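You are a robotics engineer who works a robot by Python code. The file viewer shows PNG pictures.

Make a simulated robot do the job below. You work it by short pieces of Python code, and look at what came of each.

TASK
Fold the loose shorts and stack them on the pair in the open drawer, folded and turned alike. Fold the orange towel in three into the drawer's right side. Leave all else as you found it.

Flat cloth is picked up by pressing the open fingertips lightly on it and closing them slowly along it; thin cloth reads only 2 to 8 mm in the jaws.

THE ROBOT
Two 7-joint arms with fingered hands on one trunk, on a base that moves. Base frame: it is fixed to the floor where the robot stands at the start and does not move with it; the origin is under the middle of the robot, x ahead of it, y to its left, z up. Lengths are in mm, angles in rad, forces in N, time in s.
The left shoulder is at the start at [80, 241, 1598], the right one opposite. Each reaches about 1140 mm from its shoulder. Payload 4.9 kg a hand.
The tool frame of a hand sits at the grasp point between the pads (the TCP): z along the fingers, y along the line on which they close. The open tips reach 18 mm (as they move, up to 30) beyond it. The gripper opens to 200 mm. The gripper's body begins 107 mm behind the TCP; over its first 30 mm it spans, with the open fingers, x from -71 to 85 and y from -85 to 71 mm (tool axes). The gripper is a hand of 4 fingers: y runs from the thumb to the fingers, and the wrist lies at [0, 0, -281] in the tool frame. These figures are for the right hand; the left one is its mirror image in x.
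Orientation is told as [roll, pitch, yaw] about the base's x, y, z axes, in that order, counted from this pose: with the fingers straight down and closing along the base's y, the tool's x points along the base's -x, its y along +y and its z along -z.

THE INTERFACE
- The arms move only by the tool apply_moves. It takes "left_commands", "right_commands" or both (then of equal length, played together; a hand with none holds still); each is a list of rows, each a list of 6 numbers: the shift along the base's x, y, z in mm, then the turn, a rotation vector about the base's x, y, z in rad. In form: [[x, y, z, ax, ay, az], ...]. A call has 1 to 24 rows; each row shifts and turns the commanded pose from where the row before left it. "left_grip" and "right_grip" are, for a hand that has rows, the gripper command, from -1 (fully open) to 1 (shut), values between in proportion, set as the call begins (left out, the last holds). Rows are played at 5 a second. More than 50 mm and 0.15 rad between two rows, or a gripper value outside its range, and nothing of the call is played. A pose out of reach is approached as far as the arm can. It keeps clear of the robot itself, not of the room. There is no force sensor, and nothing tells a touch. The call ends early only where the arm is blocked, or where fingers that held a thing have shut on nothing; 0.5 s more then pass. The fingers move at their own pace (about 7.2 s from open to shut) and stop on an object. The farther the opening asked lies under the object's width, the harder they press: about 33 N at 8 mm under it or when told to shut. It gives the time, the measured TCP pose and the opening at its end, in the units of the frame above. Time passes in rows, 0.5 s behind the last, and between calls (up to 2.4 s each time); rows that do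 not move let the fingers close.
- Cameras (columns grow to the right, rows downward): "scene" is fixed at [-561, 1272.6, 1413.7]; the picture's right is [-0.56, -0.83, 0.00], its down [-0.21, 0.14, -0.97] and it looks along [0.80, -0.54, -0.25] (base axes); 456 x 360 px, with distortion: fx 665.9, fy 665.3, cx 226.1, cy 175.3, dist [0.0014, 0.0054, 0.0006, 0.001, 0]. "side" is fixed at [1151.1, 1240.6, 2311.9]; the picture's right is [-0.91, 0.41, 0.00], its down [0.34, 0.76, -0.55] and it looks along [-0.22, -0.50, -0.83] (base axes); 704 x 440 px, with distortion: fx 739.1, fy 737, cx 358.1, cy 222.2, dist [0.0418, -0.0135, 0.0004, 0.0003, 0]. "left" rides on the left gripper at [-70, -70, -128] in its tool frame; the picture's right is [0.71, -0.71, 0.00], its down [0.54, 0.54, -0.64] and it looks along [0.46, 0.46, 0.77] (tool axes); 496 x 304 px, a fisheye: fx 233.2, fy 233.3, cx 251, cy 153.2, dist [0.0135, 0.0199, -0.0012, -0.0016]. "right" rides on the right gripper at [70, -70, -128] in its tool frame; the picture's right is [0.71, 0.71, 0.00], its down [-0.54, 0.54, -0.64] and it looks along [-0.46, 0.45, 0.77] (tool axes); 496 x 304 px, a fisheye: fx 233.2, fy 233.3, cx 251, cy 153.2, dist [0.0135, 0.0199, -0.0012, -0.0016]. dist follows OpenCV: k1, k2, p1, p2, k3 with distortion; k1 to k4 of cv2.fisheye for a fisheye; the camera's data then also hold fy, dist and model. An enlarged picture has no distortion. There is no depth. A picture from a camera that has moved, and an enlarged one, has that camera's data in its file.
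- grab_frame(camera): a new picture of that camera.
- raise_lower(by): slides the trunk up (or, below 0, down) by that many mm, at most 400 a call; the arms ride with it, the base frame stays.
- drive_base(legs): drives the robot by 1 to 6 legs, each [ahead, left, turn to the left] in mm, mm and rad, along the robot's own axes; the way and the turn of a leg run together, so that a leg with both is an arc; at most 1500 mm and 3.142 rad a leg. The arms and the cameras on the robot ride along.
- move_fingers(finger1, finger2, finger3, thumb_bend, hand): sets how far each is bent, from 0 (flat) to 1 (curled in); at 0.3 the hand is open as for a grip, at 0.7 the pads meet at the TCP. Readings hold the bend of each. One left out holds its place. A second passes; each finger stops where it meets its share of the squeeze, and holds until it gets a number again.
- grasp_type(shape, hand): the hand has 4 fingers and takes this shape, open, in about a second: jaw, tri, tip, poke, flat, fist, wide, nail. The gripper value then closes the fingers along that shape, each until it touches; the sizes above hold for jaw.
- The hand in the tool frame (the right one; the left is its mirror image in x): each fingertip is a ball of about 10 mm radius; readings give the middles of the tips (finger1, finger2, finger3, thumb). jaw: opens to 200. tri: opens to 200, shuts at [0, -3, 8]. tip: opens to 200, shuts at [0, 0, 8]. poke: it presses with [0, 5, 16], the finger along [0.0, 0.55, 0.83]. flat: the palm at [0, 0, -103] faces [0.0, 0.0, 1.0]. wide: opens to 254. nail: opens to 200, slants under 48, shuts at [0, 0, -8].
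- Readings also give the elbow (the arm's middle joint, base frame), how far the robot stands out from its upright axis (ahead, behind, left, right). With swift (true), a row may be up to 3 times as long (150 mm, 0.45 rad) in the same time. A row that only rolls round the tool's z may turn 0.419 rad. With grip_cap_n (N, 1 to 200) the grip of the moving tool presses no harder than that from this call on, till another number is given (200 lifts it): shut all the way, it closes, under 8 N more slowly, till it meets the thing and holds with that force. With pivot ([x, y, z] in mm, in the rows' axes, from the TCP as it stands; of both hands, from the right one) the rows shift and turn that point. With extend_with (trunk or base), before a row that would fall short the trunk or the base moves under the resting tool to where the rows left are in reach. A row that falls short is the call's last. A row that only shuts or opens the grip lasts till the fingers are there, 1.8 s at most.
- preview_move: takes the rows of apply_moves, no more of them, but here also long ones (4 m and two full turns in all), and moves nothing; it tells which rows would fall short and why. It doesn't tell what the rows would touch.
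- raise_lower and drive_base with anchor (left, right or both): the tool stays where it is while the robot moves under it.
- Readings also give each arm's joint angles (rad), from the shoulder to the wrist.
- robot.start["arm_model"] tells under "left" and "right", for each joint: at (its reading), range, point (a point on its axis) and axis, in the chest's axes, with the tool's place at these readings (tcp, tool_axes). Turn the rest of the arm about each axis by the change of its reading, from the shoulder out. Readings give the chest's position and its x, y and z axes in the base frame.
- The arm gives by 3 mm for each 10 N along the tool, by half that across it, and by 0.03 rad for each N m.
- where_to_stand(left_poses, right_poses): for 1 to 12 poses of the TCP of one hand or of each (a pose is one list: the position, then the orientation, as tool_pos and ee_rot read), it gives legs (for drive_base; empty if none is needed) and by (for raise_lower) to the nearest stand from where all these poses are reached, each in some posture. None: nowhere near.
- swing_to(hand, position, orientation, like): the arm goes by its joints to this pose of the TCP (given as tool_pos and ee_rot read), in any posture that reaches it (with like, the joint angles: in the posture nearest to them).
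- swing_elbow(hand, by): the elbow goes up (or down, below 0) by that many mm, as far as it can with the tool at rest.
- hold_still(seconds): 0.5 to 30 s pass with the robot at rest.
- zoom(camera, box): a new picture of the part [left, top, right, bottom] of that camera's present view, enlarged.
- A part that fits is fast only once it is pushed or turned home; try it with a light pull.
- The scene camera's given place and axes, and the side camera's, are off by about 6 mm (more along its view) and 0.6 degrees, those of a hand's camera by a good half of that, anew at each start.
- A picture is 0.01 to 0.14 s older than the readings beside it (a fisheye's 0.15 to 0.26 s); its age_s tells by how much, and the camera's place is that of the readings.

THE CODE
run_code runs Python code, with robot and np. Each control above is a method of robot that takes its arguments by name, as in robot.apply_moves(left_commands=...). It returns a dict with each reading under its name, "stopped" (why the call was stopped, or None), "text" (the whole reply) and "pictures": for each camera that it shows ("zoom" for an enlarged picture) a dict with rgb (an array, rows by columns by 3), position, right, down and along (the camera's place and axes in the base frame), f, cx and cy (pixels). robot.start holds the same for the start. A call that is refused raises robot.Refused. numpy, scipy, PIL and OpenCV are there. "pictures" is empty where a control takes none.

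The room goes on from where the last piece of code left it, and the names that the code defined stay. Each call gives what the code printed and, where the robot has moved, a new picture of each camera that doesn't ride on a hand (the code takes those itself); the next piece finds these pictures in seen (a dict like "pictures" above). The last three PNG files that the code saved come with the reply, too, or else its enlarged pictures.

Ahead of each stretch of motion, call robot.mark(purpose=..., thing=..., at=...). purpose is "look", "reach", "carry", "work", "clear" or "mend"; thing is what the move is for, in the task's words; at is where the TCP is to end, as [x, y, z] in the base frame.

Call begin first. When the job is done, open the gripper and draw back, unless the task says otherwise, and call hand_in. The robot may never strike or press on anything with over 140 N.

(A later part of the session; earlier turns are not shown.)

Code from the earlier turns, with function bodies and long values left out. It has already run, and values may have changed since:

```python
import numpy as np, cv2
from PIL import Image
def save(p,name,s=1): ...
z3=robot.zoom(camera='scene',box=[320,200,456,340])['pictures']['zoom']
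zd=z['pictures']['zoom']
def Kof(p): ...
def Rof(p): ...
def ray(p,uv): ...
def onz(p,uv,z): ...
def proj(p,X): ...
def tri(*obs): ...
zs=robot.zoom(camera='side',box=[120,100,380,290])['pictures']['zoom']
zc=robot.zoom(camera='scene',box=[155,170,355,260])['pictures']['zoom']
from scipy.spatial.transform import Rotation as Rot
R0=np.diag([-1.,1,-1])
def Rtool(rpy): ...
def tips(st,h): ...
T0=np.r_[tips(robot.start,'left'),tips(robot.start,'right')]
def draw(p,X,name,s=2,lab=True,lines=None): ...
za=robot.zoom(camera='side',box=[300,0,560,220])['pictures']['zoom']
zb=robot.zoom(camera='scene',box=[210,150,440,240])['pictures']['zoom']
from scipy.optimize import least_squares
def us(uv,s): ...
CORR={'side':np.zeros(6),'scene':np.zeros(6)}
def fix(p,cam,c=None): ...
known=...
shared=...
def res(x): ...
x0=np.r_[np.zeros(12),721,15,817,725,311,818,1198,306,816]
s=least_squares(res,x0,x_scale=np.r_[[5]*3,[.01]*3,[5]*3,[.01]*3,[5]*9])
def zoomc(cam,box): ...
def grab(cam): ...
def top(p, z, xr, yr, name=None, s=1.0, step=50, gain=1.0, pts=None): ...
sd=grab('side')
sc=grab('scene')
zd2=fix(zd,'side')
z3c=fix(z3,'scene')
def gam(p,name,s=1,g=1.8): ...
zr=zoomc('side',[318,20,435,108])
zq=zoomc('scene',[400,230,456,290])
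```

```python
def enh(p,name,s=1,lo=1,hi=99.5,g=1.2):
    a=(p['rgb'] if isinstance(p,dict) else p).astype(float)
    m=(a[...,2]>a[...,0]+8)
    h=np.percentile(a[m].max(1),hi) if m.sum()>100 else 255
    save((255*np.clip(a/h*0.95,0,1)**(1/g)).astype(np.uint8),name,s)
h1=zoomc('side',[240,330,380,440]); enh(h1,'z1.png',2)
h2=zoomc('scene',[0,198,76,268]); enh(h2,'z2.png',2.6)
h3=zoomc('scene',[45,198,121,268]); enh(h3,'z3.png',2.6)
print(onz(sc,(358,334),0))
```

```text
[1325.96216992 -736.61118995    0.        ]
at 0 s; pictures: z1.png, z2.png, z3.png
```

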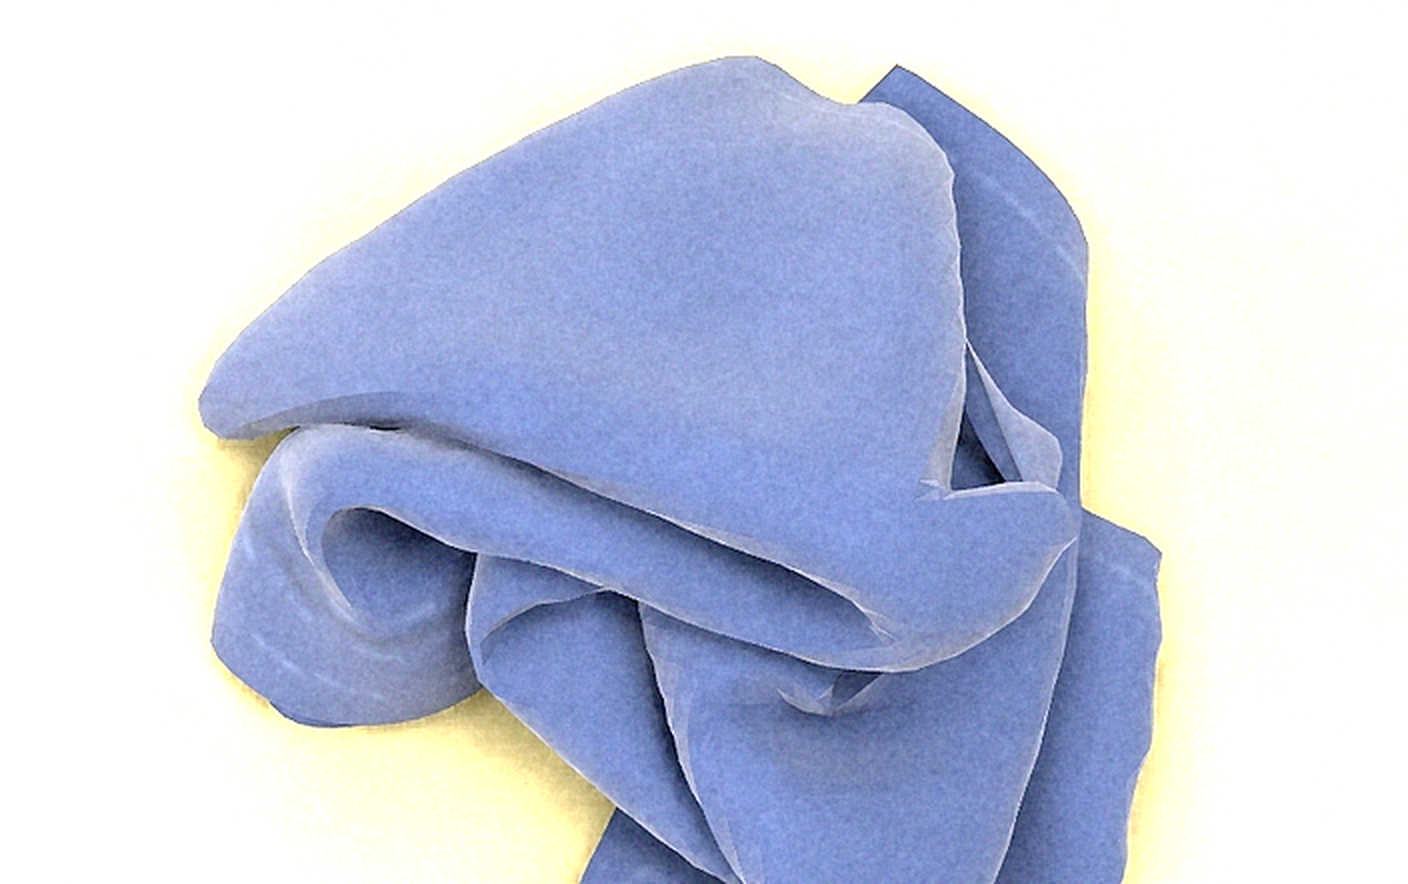

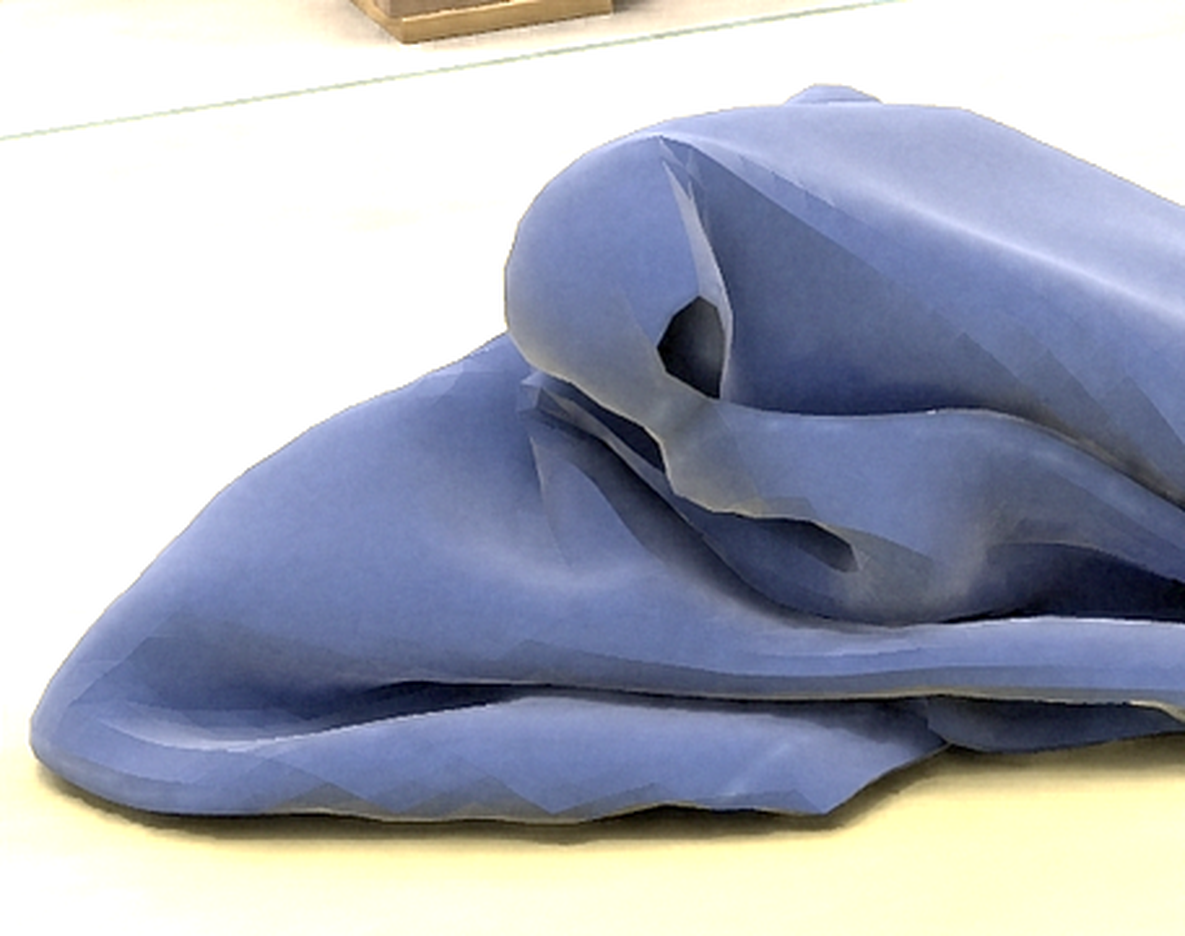

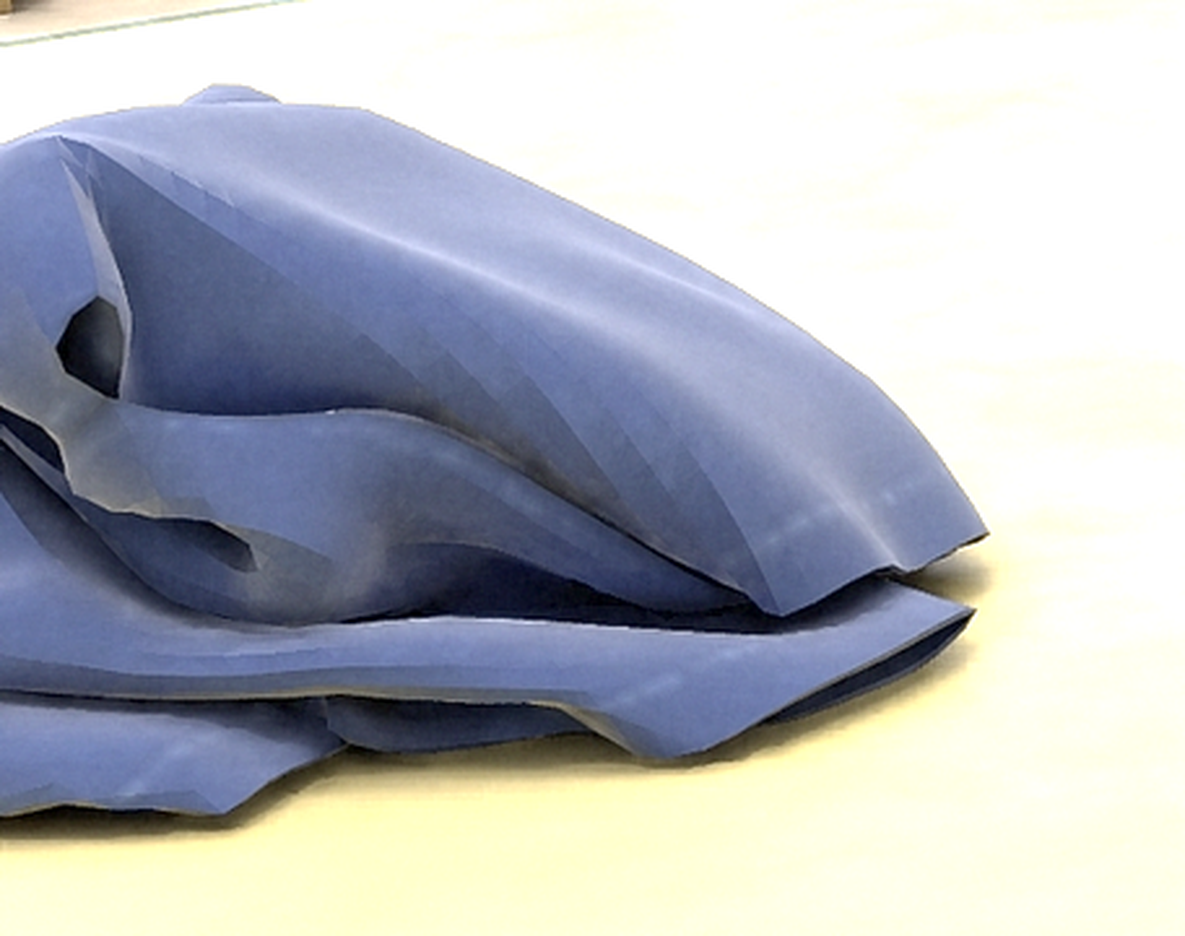

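```python
a=np.linspace(0,2*np.pi,40)
P=np.r_[np.c_[170*np.cos(a),170*np.sin(a),820+0*a],np.c_[300*np.cos(a),300*np.sin(a),0*a],np.c_[170*np.cos(a),170*np.sin(a),400+0*a]]
draw(sd,P,'z1.png',2,lab=False)
print(robot.where_to_stand(left_poses=[[1150,850,830,0,0,0],[720,850,830,0,0,0],[800,850,1400,0,0,0]],right_poses=[[1150,450,830,0,0,0],[720,450,830,0,0,0],[800,450,1400,0,0,0]])['text'])
```

```text
legs: [[525.0, 450.0, 0.0]]
by: -200.0
at 0 s; pictures: scene, side, z1.png
```

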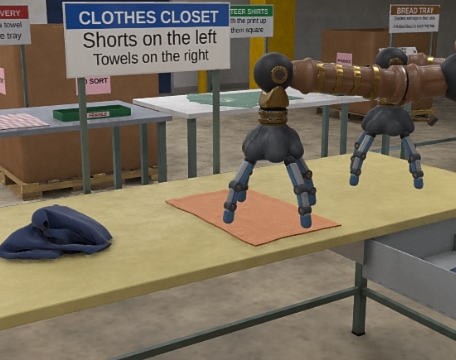

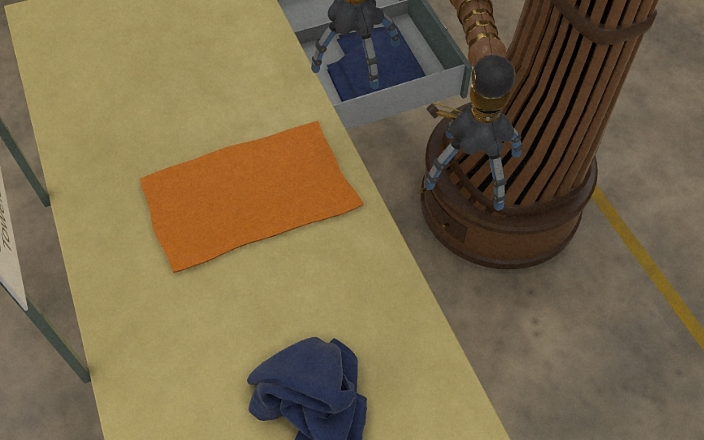

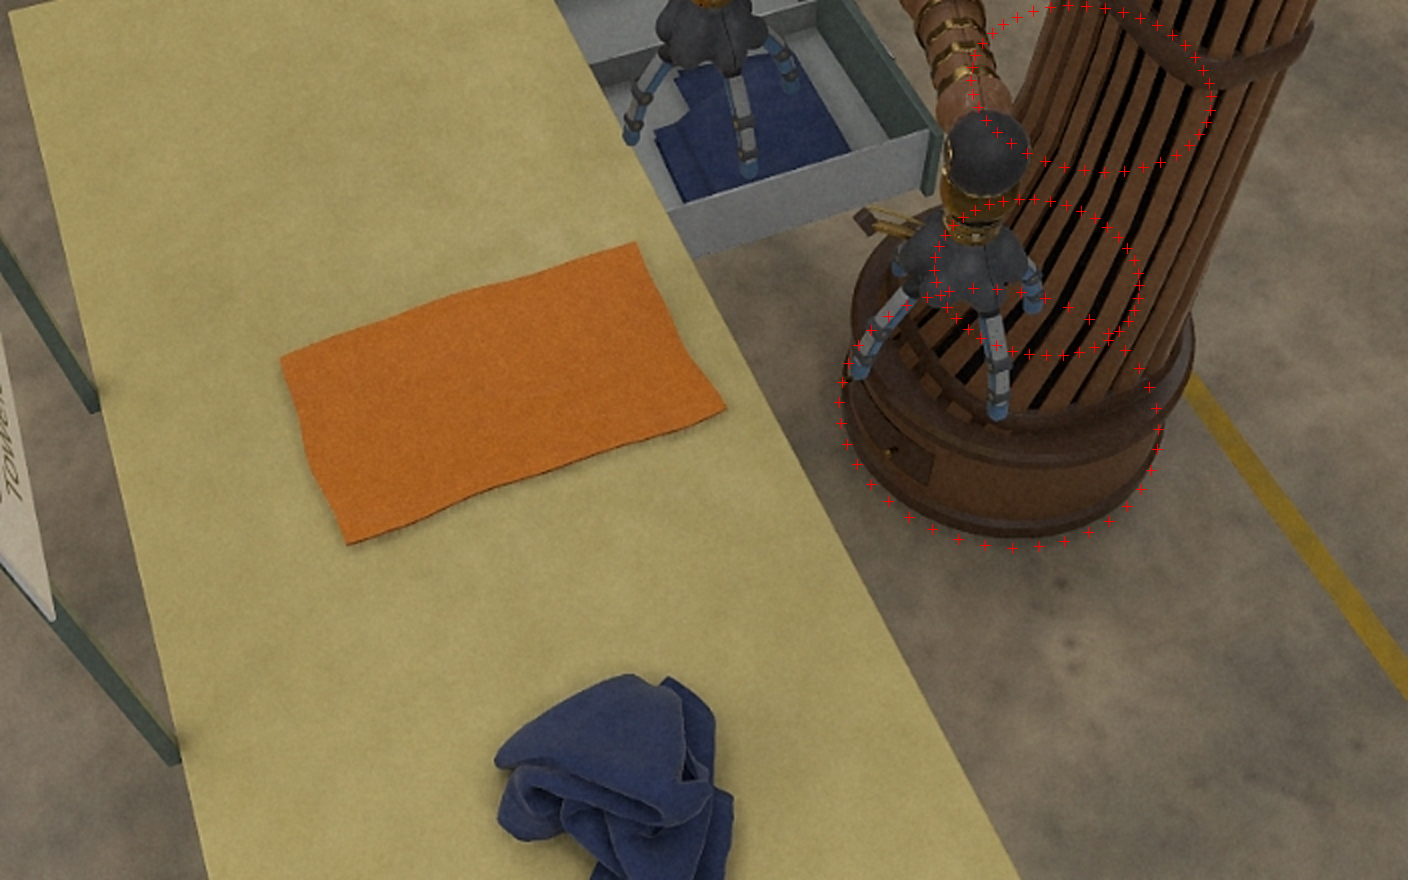

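```python
print(tri((h1,us((930,488),2)),(h2,us((660,137),2.6))))
print(tri((h1,us((897,66),2)),(h3,us((975,610),2.6))))
print(tri((h1,us((1161,552),2)),(h3,us((222,813),2.6))))
print(tri((h1,us((320,430),2)),(h3,us((225,86),2.6))))
print(tri((h1,us((750,57),2)),(h3,us((988,533),2.6))))
print(onz(h1,us([(212,640),(320,725),(480,690)],2),830))
```

```text
(array([971. , 757.9, 933.5]), [1.2, 1.2])
(array([917.8, 606.3, 826.6]), [0.4, 0.4])
(array([908.6, 758.1, 822. ]), [0.5, 0.5])
(array([1100. ,  675.5,  899.4]), [6.5, 6.5])
(array([953.1, 587.5, 827.6]), [0.0, 0.0])
[[1140.65180082  681.87801132  830.        ]
 [1123.12964425  714.01200187  830.        ]
 [1082.88769012  722.17210984  830.        ]]
at 0 s; pictures: none, as the robot has not moved
```

```python
robot.mark(purpose='reach',thing='loose shorts',at=[1040,605,995])
st=robot.drive_base(legs=[[460,620,0]])
print(st['text'])
pr=grab('right'); save(pr,'r.png',2)
```

```text
clock: 4.6
left_tool_pos: [955.7, 1039.8, 1002.9]
left_ee_rot: [0.0, 0.002, 0.0]
left_width: 199.9
left_shape: jaw
left_bend: [0.3, 0.3, 0.3, 0.3]
left_fingertips: [[-109.9, -0.4, 9.0], [0.0, 110.3, 8.1], [109.6, -0.7, 8.0], [0.1, -110.5, 7.4]]
left_joint angles: [-0.803, 0.766, 1.817, 1.958, -0.744, -1.686, 0.361]
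left_elbow: [778.0, 662.0, 1269.0]
right_tool_pos: [1046.1, 596.6, 994.3]
right_ee_rot: [0.0, 0.004, 0.0]
right_width: 199.9
right_shape: jaw
right_bend: [0.3, 0.3, 0.3, 0.3]
right_fingertips: [[109.4, 0.0, 7.5], [-0.5, 109.4, 8.0], [-109.0, 0.0, 8.3], [-0.3, -110.2, 8.5]]
right_joint angles: [0.546, 0.668, -1.47, 1.677, 0.672, -1.717, -0.56]
right_elbow: [800.0, 260.0, 1249.0]
trunk travel left (down, up): [-615.0, 225.0]
robot x, y, heading: [456.8, 614.4, 0.001]
stands out: [710.0, 300.0, 550.0, 440.0]
chest position: [465.9, 612.1, 1597.4]
chest axes: [[1.0, -0.0003, -0.0044], [0.0003, 1.0, -0.0004], [0.0044, 0.0004, 1.0]]
at 5 s; pictures: scene, side, r.png
```

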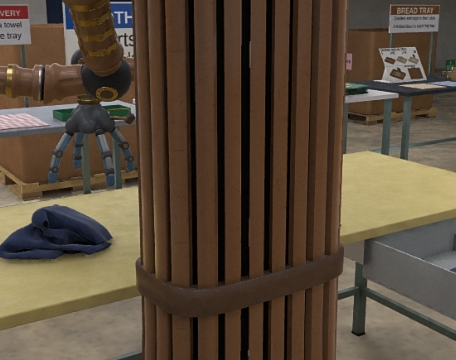

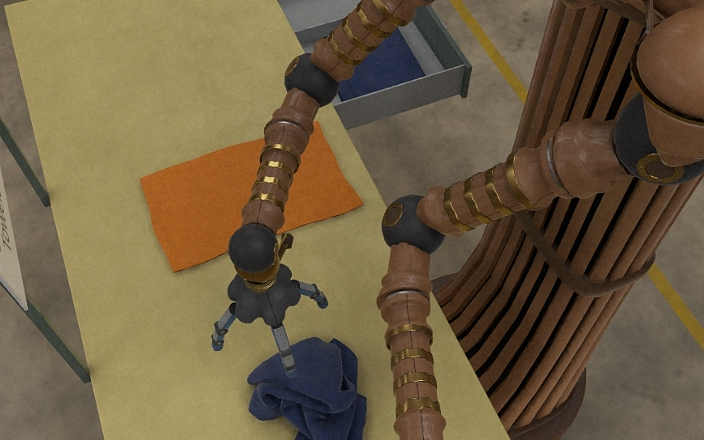

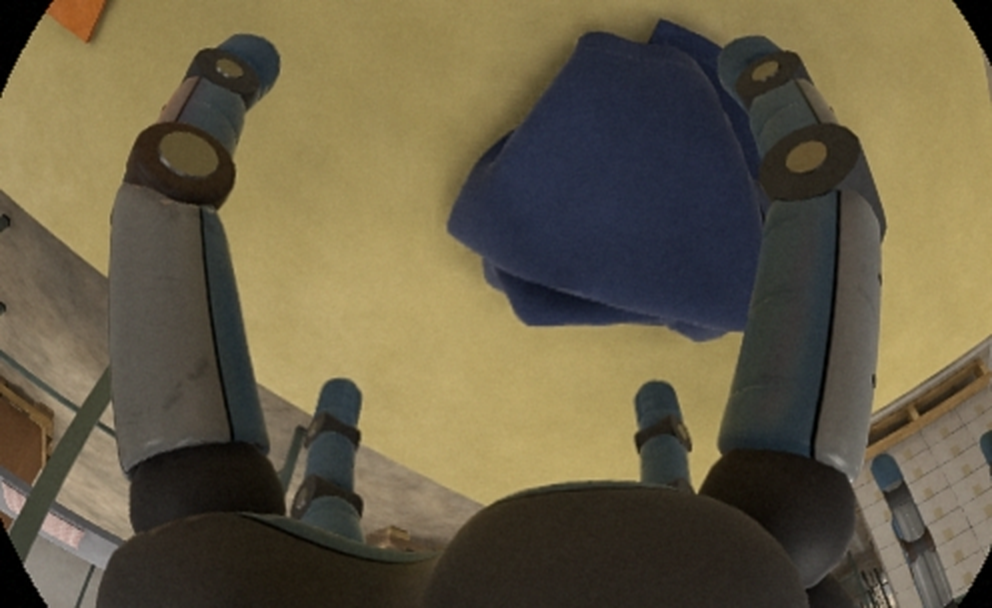

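```python
H=('left','right')
CMD={h:[np.array(st[h+'_tool_pos'],float),Rot.from_euler('xyz',st[h+'_ee_rot'])] for h in H}
def upd(s):
    global st
    st=s
    return s
def sync(hs=H):
    for h in hs: CMD[h]=[np.array(st[h+'_tool_pos'],float),Rot.from_euler('xyz',st[h+'_ee_rot'])]
def show(s=None):
    s=s or st
    print('t',s['clock'],'stopped',s['stopped'],'base',s.get('robot x, y, heading'),'trunk',s.get('trunk travel left (down, up)'))
    for h in H: print(' ',h,s[h+'_tool_pos'],s[h+'_ee_rot'],'w',s[h+'_width'],'cmd',CMD[h][0].round(1),'elb',s[h+'_elbow'],'q',s[h+'_joint angles'])
def E(yaw=0,tilt=0,az=0):
    # yaw about z, then the fingers lean by tilt toward the azimuth az
    return Rot.from_rotvec(-tilt*np.array([-np.sin(az),np.cos(az),0]))*Rot.from_euler('z',yaw)
def ease(n):
    if n<4: return np.arange(1,n+1)/n
    v=np.ones(n); v[0]=v[-1]=.5
    return np.cumsum(v)/v.sum()
def seg(p0,r0,p1,r1,n,eased=True):
    t=ease(n) if eased else np.arange(1,n+1)/n
    rv=(r1*r0.inv()).as_rotvec()
    return [(p0+(np.array(p1,float)-p0)*a,Rot.from_rotvec(rv*a)*r0) for a in t]
def rows_of(h,poses):
    p,r=CMD[h]; out=[]
    for q,s in poses:
        out.append([float(v) for v in np.r_[np.array(q)-p,(s*r.inv()).as_rotvec()]]); p,r=np.array(q,float),s
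    return out
def play(left=None,right=None,lg=None,rg=None,preview=False,quiet=False,**kw):
    P={'left':left,'right':right}; G={'left':lg,'right':rg}
    n=max(len(v) for v in P.values() if v is not None)
    for h in H:
        if P[h] is None and G[h] is not None: P[h]=[tuple(CMD[h])]
        if P[h] is not None: P[h]=list(P[h])+[P[h][-1]]*(n-len(P[h]))
    if preview:
        idx=np.unique(np.linspace(0,n-1,min(n,24)).round().astype(int))
        print(robot.preview_move(**{h+'_commands':rows_of(h,[P[h][i] for i in idx]) for h in H if P[h] is not None})['text']); return
    k=int(np.ceil(n/24)); m=int(np.ceil(n/k))
    for i in range(0,n,m):
        a=dict(kw)
        for h in H:
            if P[h] is not None:
                a[h+'_commands']=rows_of(h,P[h][i:i+m])
                if G[h] is not None: a[h+'_grip']=float(G[h])
        s=upd(robot.apply_moves(**a))
        for h in H:
            if P[h] is not None: q,r=P[h][i:i+m][-1]; CMD[h]=[np.array(q,float),r]
        if s['stopped']:
            print('STOPPED',s['text']); sync([h for h in H if P[h] is not None]); return s
    if not quiet: show()
    return s
def need(p0,r0,p1,r1,v,w):
    a=max(np.linalg.norm(np.array(p1)-p0)/v,(r1*r0.inv()).magnitude()/w)
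    n=int(np.ceil(a-1e-6)); return max(1,n+1 if n>=3 else n)
def go(left=None,right=None,v=45,w=.14,n=None,**kw):
    T={'left':left,'right':right}; T={h:(np.array(t[0],float),t[1] if t[1] is not None else CMD[h][1]) for h,t in T.items() if t is not None}
    N=max([need(*CMD[h],*T[h],v,w) for h in T]+[n or 1])
    return play(**{h:seg(*CMD[h],*T[h],N) for h in T},**kw)
def gv(w): return 1-w/100.
for h in H:
    upd(robot.grasp_type(shape='tip',hand=h)); print(st[h+'_fingertips'],st[h+'_bend'],st[h+'_width'])
robot.mark(purpose='reach',thing='loose shorts',at=[1130,830,1030])
go(left=([1130,830,1030],E(np.pi/2)),right=([1000,480,1020],E(0)),preview=True)
```

```text
[[-143.9, 0.7, -10.6], [0.0, 110.3, 8.1], [143.1, 0.5, -11.1], [0.1, -110.5, 7.4]] [0.0, 0.3, 0.0, 0.3] 199.9
[[143.9, 0.1, -11.3], [-0.5, 109.4, 8.0], [-144.3, -0.9, -11.1], [-0.3, -110.2, 8.5]] [0.0, 0.3, 0.0, 0.3] 199.9
every row is in reach
left fingertips at the last pose, as now bent (base frame): [[1128.0, 975.0, 1045.0], [1018.0, 829.0, 1023.0], [1128.0, 683.0, 1044.0], [1238.0, 830.0, 1023.0]]
right fingertips at the last pose, as now bent (base frame): [[855.0, 480.0, 1031.0], [999.0, 589.0, 1013.0], [1143.0, 480.0, 1032.0], [999.0, 370.0, 1013.0]]
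at 6 s; pictures: scene, side
```

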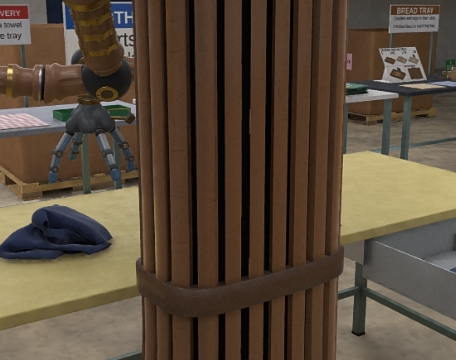

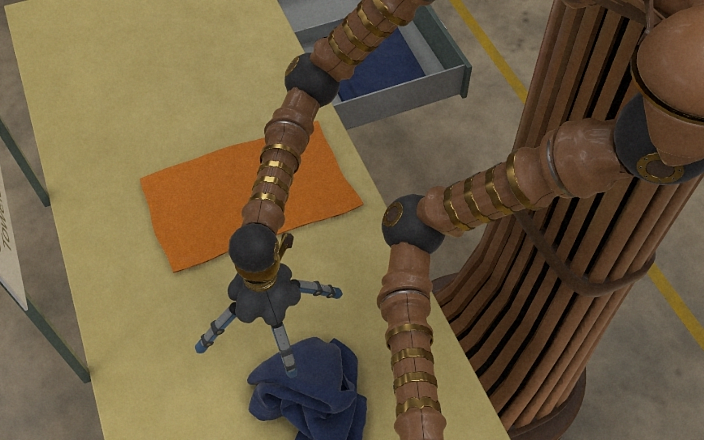

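```python
go(left=([1140,820,1010],E(np.pi/2)),lg=gv(80))
print(st['left_fingertips'])
pl=grab('left'); save(pl,'l.png',2)
```

```text
t 10.0 stopped None base [456.8, 614.4, 0.001] trunk [-615.0, 225.0]
  left [1139.3, 819.1, 1010.9] [0.0, 0.002, 1.571] w 79.2 cmd [1140.  820. 1010.] elb [839.0, 562.0, 1431.0] q [-0.862, 1.222, 1.892, 1.571, -1.199, -1.267, 2.32]
  right [1045.8, 595.3, 994.4] [0.002, 0.002, 0.0] w 199.6 cmd [1046.1  596.6  994.3] elb [800.0, 260.0, 1249.0] q [0.548, 0.668, -1.47, 1.681, 0.672, -1.719, -0.559]
[[-144.5, 0.3, -12.0], [-0.8, 48.3, 8.2], [146.5, 0.7, -14.4], [-0.1, -50.6, 8.1]]
at 10 s; pictures: scene, side, l.png
```

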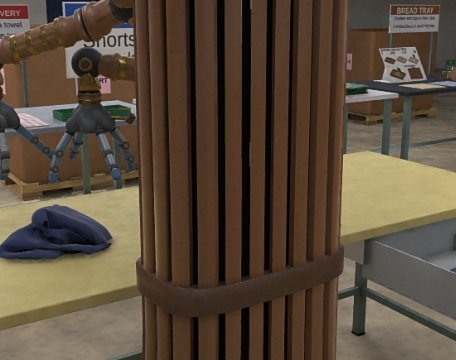

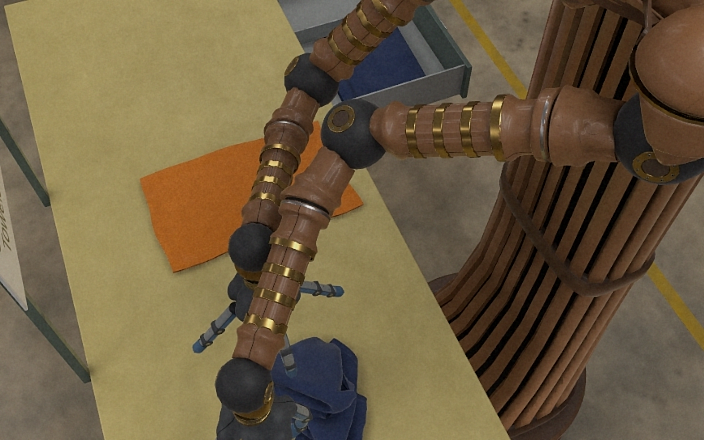

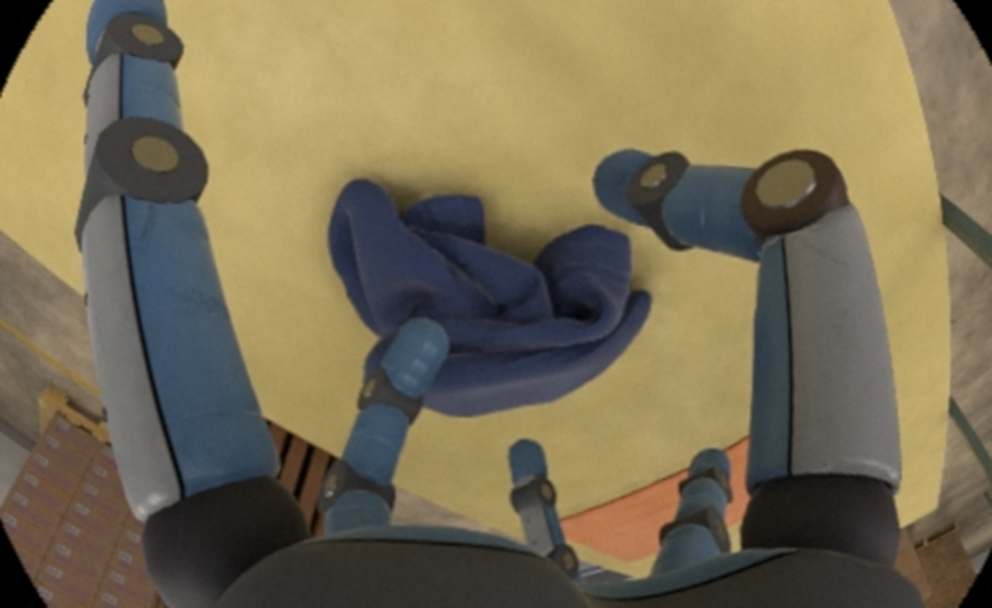

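```python
a1=zoomc('left',[155,80,335,215]); enh(a1,'z1.png',3)
a2=zoomc('left',[250,100,335,180]); enh(a2,'z2.png',3)
a3=zoomc('left',[160,82,260,160]); enh(a3,'z3.png',3)
print(a1['rgb'].shape,a1['f'],a2['f'])
```

```text
(496, 496, 3) 591.3 1282.8
at 10 s; pictures: z1.png, z2.png, z3.png
```

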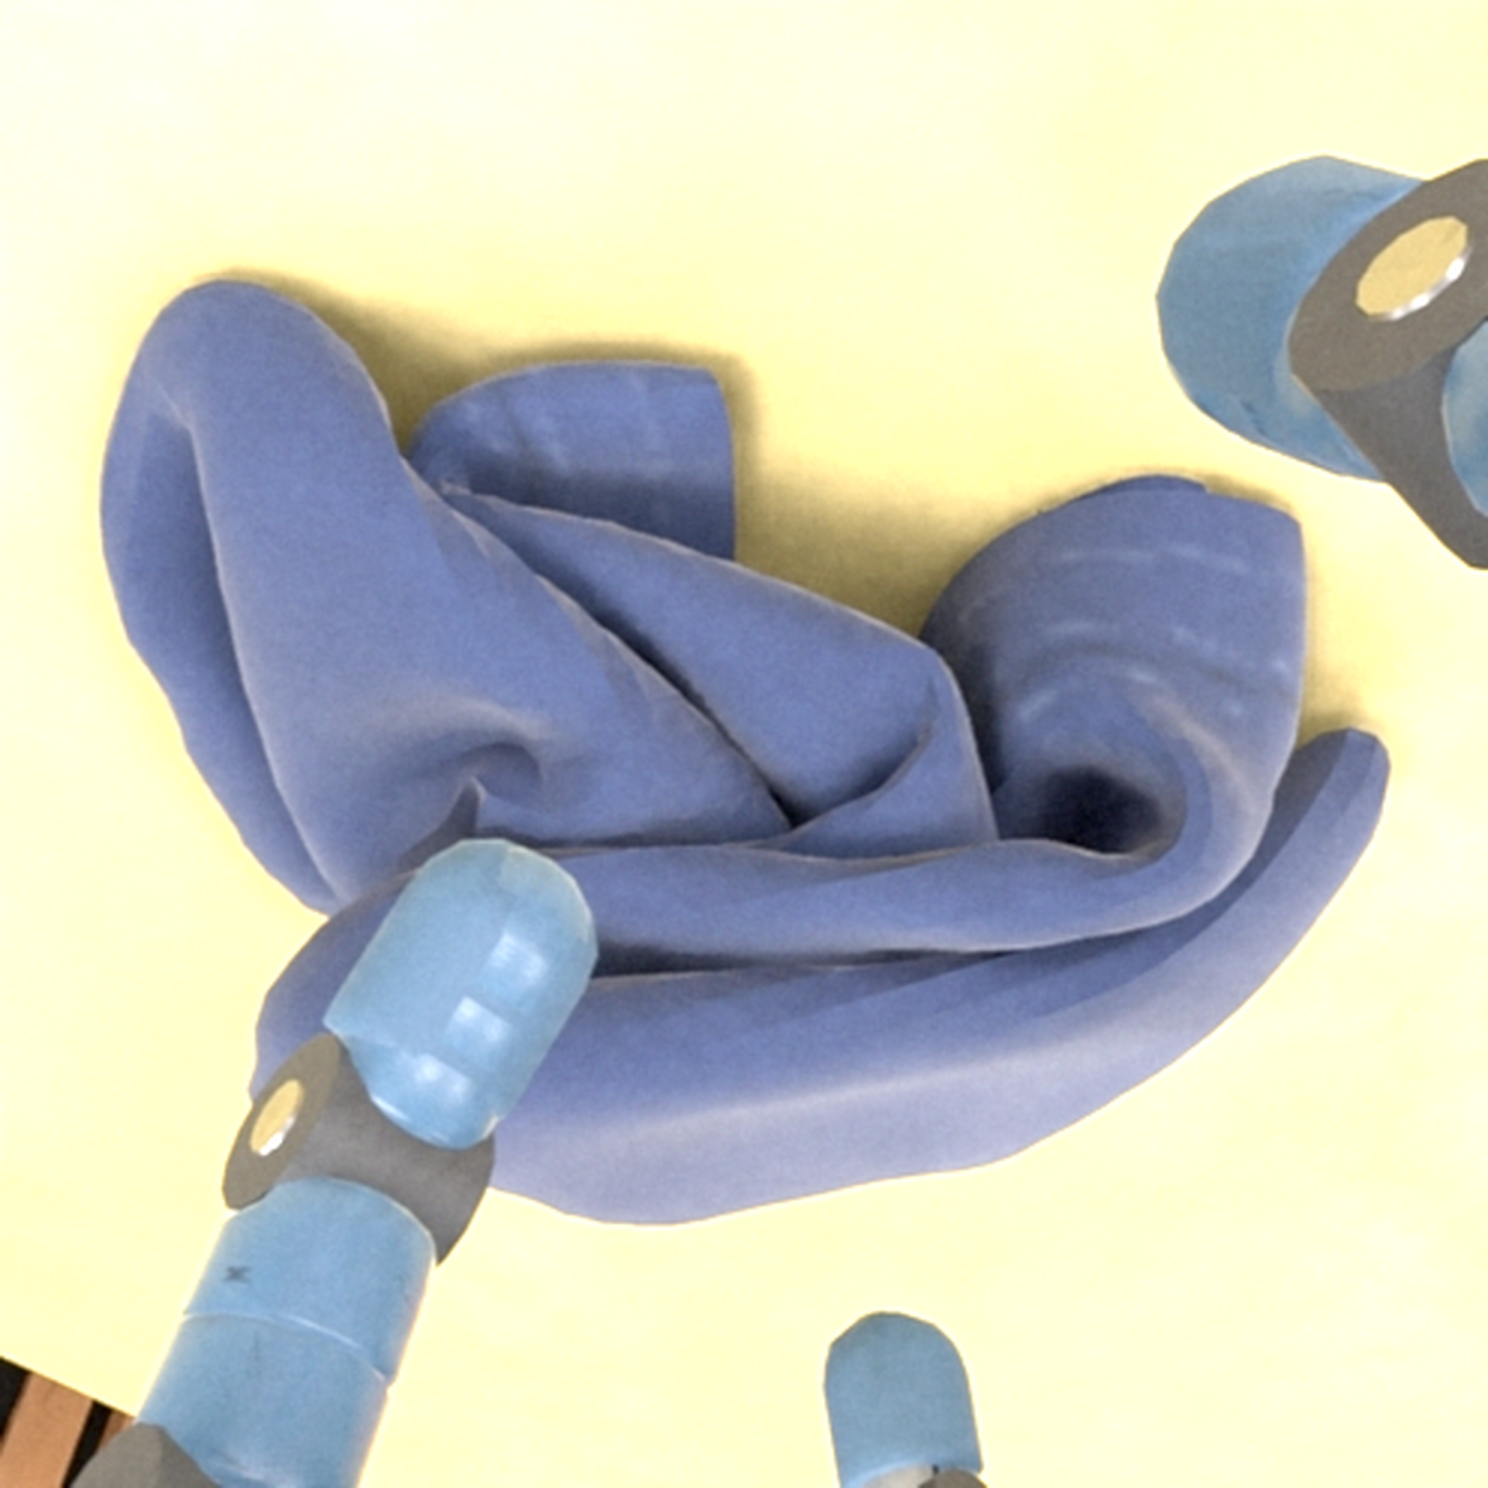

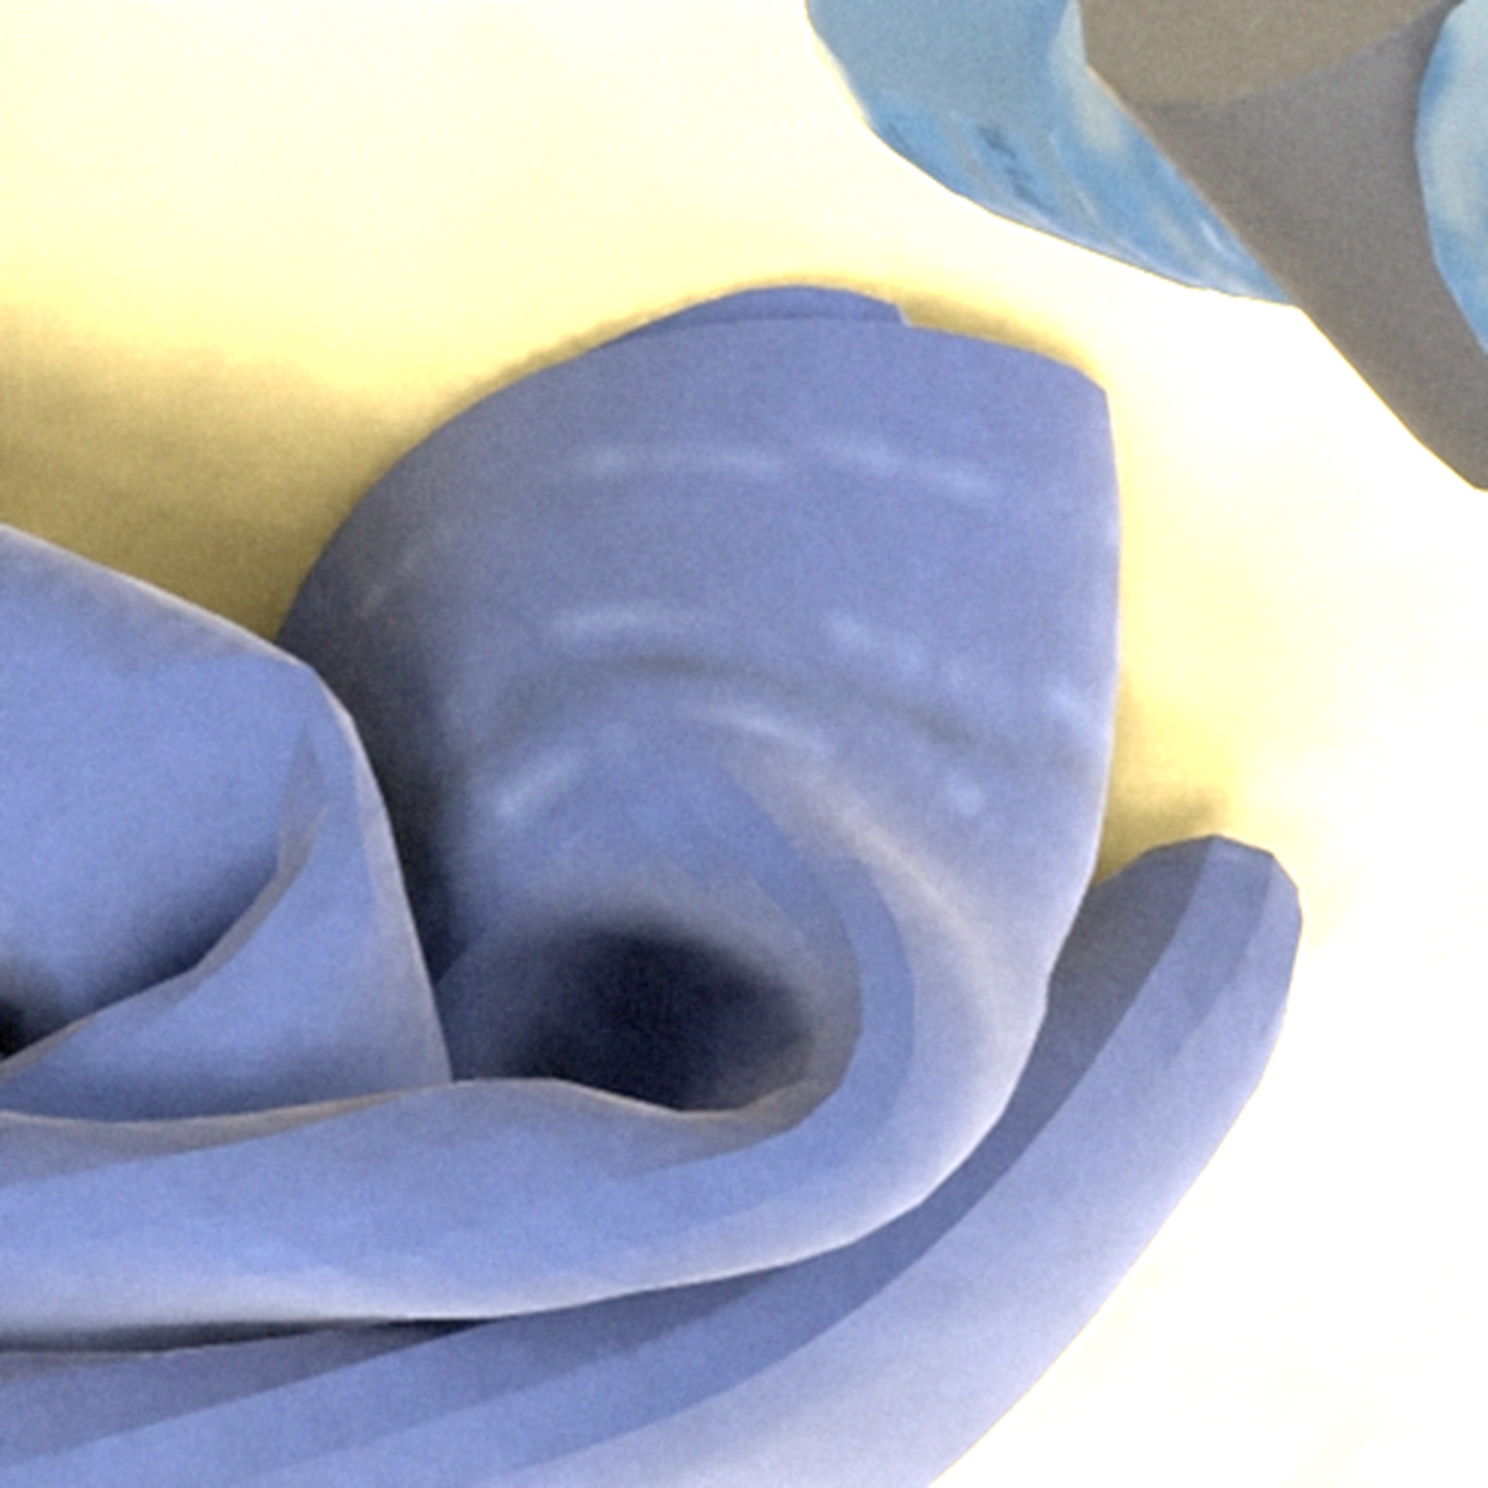

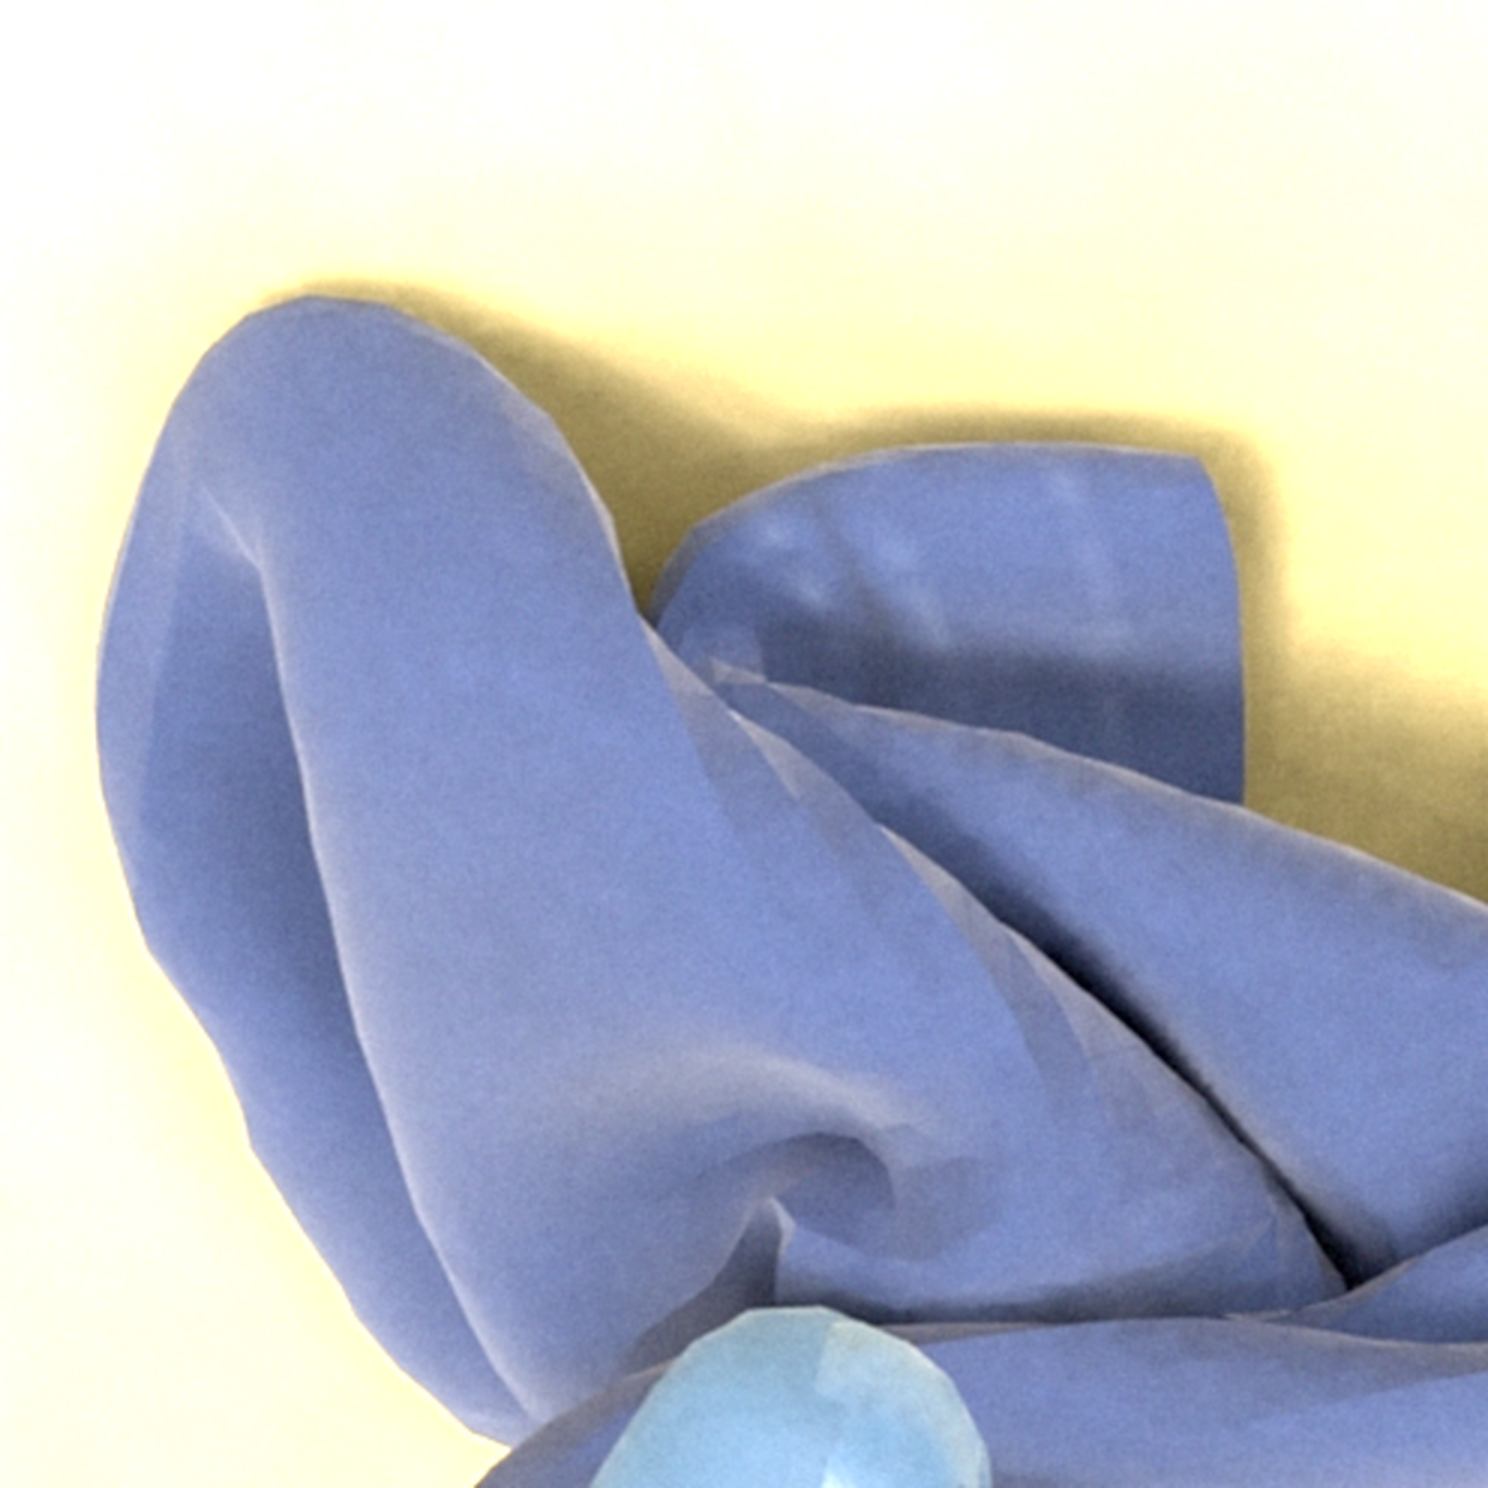

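```python
print('W1',tri((h1,us((212,640),2)),(a2,us((1105,392),3))))
print('W1 low layer',tri((h1,us((283,713),2)),(a2,us((896,305),3))))
print('fold tip',tri((h1,us((200,410),2)),(a2,us((1275,855),3))))
for zz in (822,835): print(zz,'W2',onz(a3,us([(1200,458),(1245,800),(700,525)],3),zz).round())
print('W2 stitch',tri((h1,us((625,872),2)),(a3,us((1120,650),3))))
print('W2 edge',tri((h1,us((617,810),2)),(a3,us((1245,800),3))))
print('hip tip',tri((h2,us((32,725),2.6)),(a3,us((300,297),3))))
top(a1,828,(950,1200),(600,900),'t1.png',s=3,step=20,gain=2)
top(h1,828,(950,1200),(600,900),'t2.png',s=3,step=20,gain=2)
```

```text
W1 (array([1142.3,  675.3,  816.2]), [2.2, 2.2])
W1 low layer (array([1133.2,  699.9,  817.6]), [3.9, 3.9])
fold tip (array([1123.7,  617.6,  820.6]), [1.4, 1.4])
822 W2 [[1084.  788.  822.]
 [1056.  755.  822.]
 [1040.  821.  822.]]
835 W2 [[1089.  792.  835.]
 [1063.  760.  835.]
 [1047.  824.  835.]]
W2 stitch (array([1066.8,  782.4,  835. ]), [0.3, 0.3])
W2 edge (array([1063.6,  764.5,  837.7]), [3.0, 3.0])
hip tip (array([1031.2,  865.3,  822.3]), [1.3, 1.3])
at 10 s; pictures: t1.png, t2.png
```

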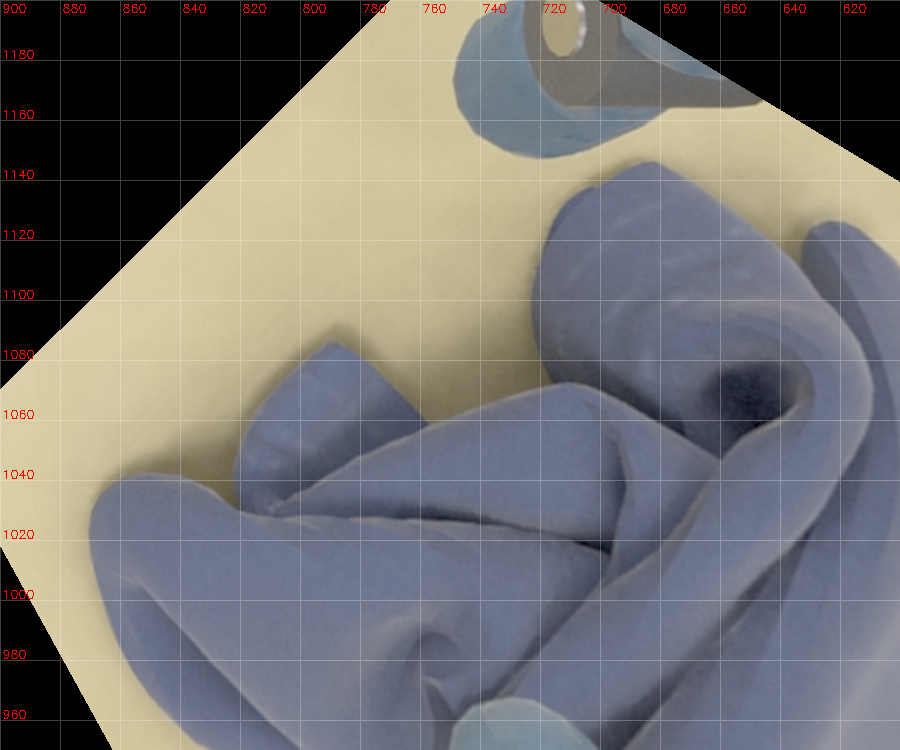

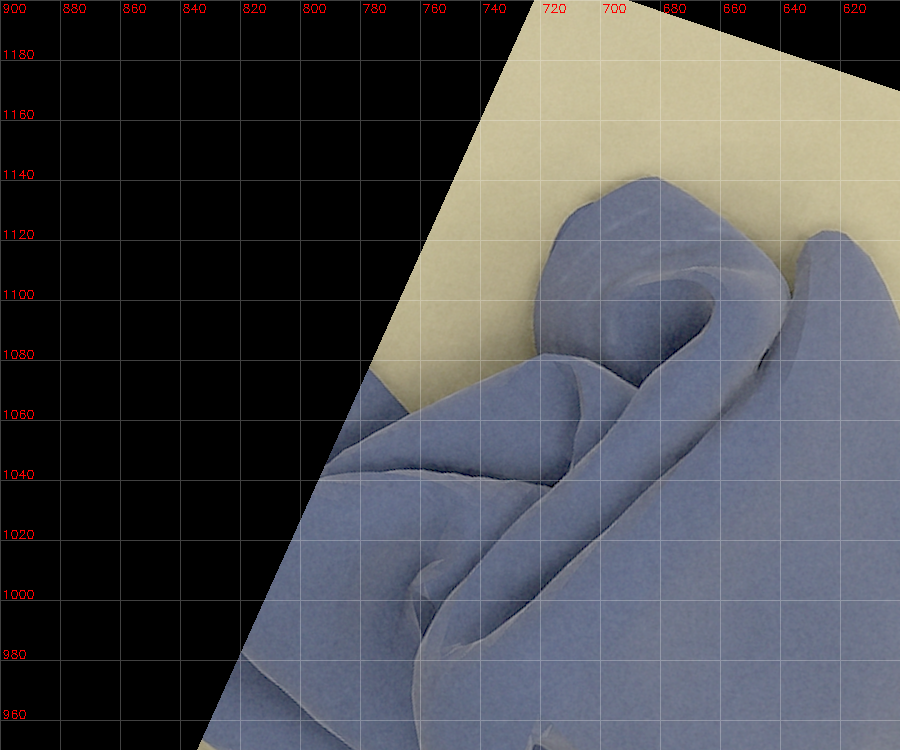

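```python
AM=robot.start['arm_model']
def fk(h,q,s=None):
    s=s or st; m=AM[h]; Rm=np.eye(3); t=np.zeros(3); pts=[]
    for i in range(7):
        p=np.array(m['point'][i]); pts.append(Rm@p+t)
        a=np.array(m['axis'][i]); Ri=Rot.from_rotvec(a/np.linalg.norm(a)*(q[i]-m['at'][i])).as_matrix()
        t=Rm@(p-Ri@p)+t; Rm=Rm@Ri
    C=np.array(s['chest axes']).T; o=np.array(s['chest position'])
    return C@(Rm@np.array(m['tcp'])+t)+o, C@Rm@np.array(m['tool_axes']).T, np.array(pts)@C.T+o
def ik(h,p,r,q0,s=None):
    rg=np.array(AM[h]['range']); q0=np.clip(q0,rg[:,0]+.02,rg[:,1]-.02)
    def f(q):
        P,Rm,_=fk(h,q,s); return np.r_[(P-p)/10,Rot.from_matrix(Rm@(r.as_matrix()@R0).T).as_rotvec()*30,(q-q0)*.05]
    o=least_squares(f,q0,bounds=(rg[:,0]+.01,rg[:,1]-.01)); return o.x,np.abs(o.fun[:6]).max()
for h in H: print(fk(h,st[h+'_joint angles'])[0].round())
qr=np.array(st['right_joint angles'])
P,Rm,pts=fk('left',qr); print(P.round(),Rm.round(2),pts[3].round())
q,e=ik('left',np.array([1090,990,1010]),E(np.radians(142)),qr); print(q.round(2),e,fk('left',q)[2][3].round())
q1=np.array(st['left_joint angles'])
for a in np.linspace(0,1,9):
    P,Rm,pts=fk('left',q1+(q-q1)*a); print(P.round(),Rm[:,2].round(2),pts[3].round())
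```

```text
[1135.  820. 1014.]
[1041.  595.  996.]
[1041.  626.  996.] [[ 1. -0.  0.]
 [-0. -1.  0.]
 [ 0. -0. -1.]] [ 801.  962. 1248.]
[ 1.18  0.93 -1.66  1.65  0.93 -1.54 -1.72] 0.00010060997310938688 [ 715. 1165. 1327.]
[1135.  820. 1014.] [ 0.01 -0.   -1.  ] [ 840.  561. 1431.]
[1300.  997. 1215.] [ 0.42  0.16 -0.9 ] [ 905.  647. 1433.]
[1371. 1113. 1440.] [ 0.69  0.31 -0.65] [ 943.  740. 1434.]
[1394. 1135. 1619.] [ 0.84  0.36 -0.41] [ 957.  832. 1431.]
[1409. 1085. 1688.] [ 0.91  0.3  -0.3 ] [ 947.  920. 1421.]
[1422. 1019. 1624.] [ 0.9   0.2  -0.38] [ 917. 1001. 1404.]
[1399.  985. 1447.] [ 0.77  0.12 -0.62] [ 867. 1071. 1382.]
[1293.  986. 1217.] [ 0.46  0.08 -0.88] [ 799. 1127. 1355.]
[1090.  990. 1010.] [ 0.  0. -1.] [ 715. 1165. 1327.]
at 10 s; pictures: none, as the robot has not moved
```

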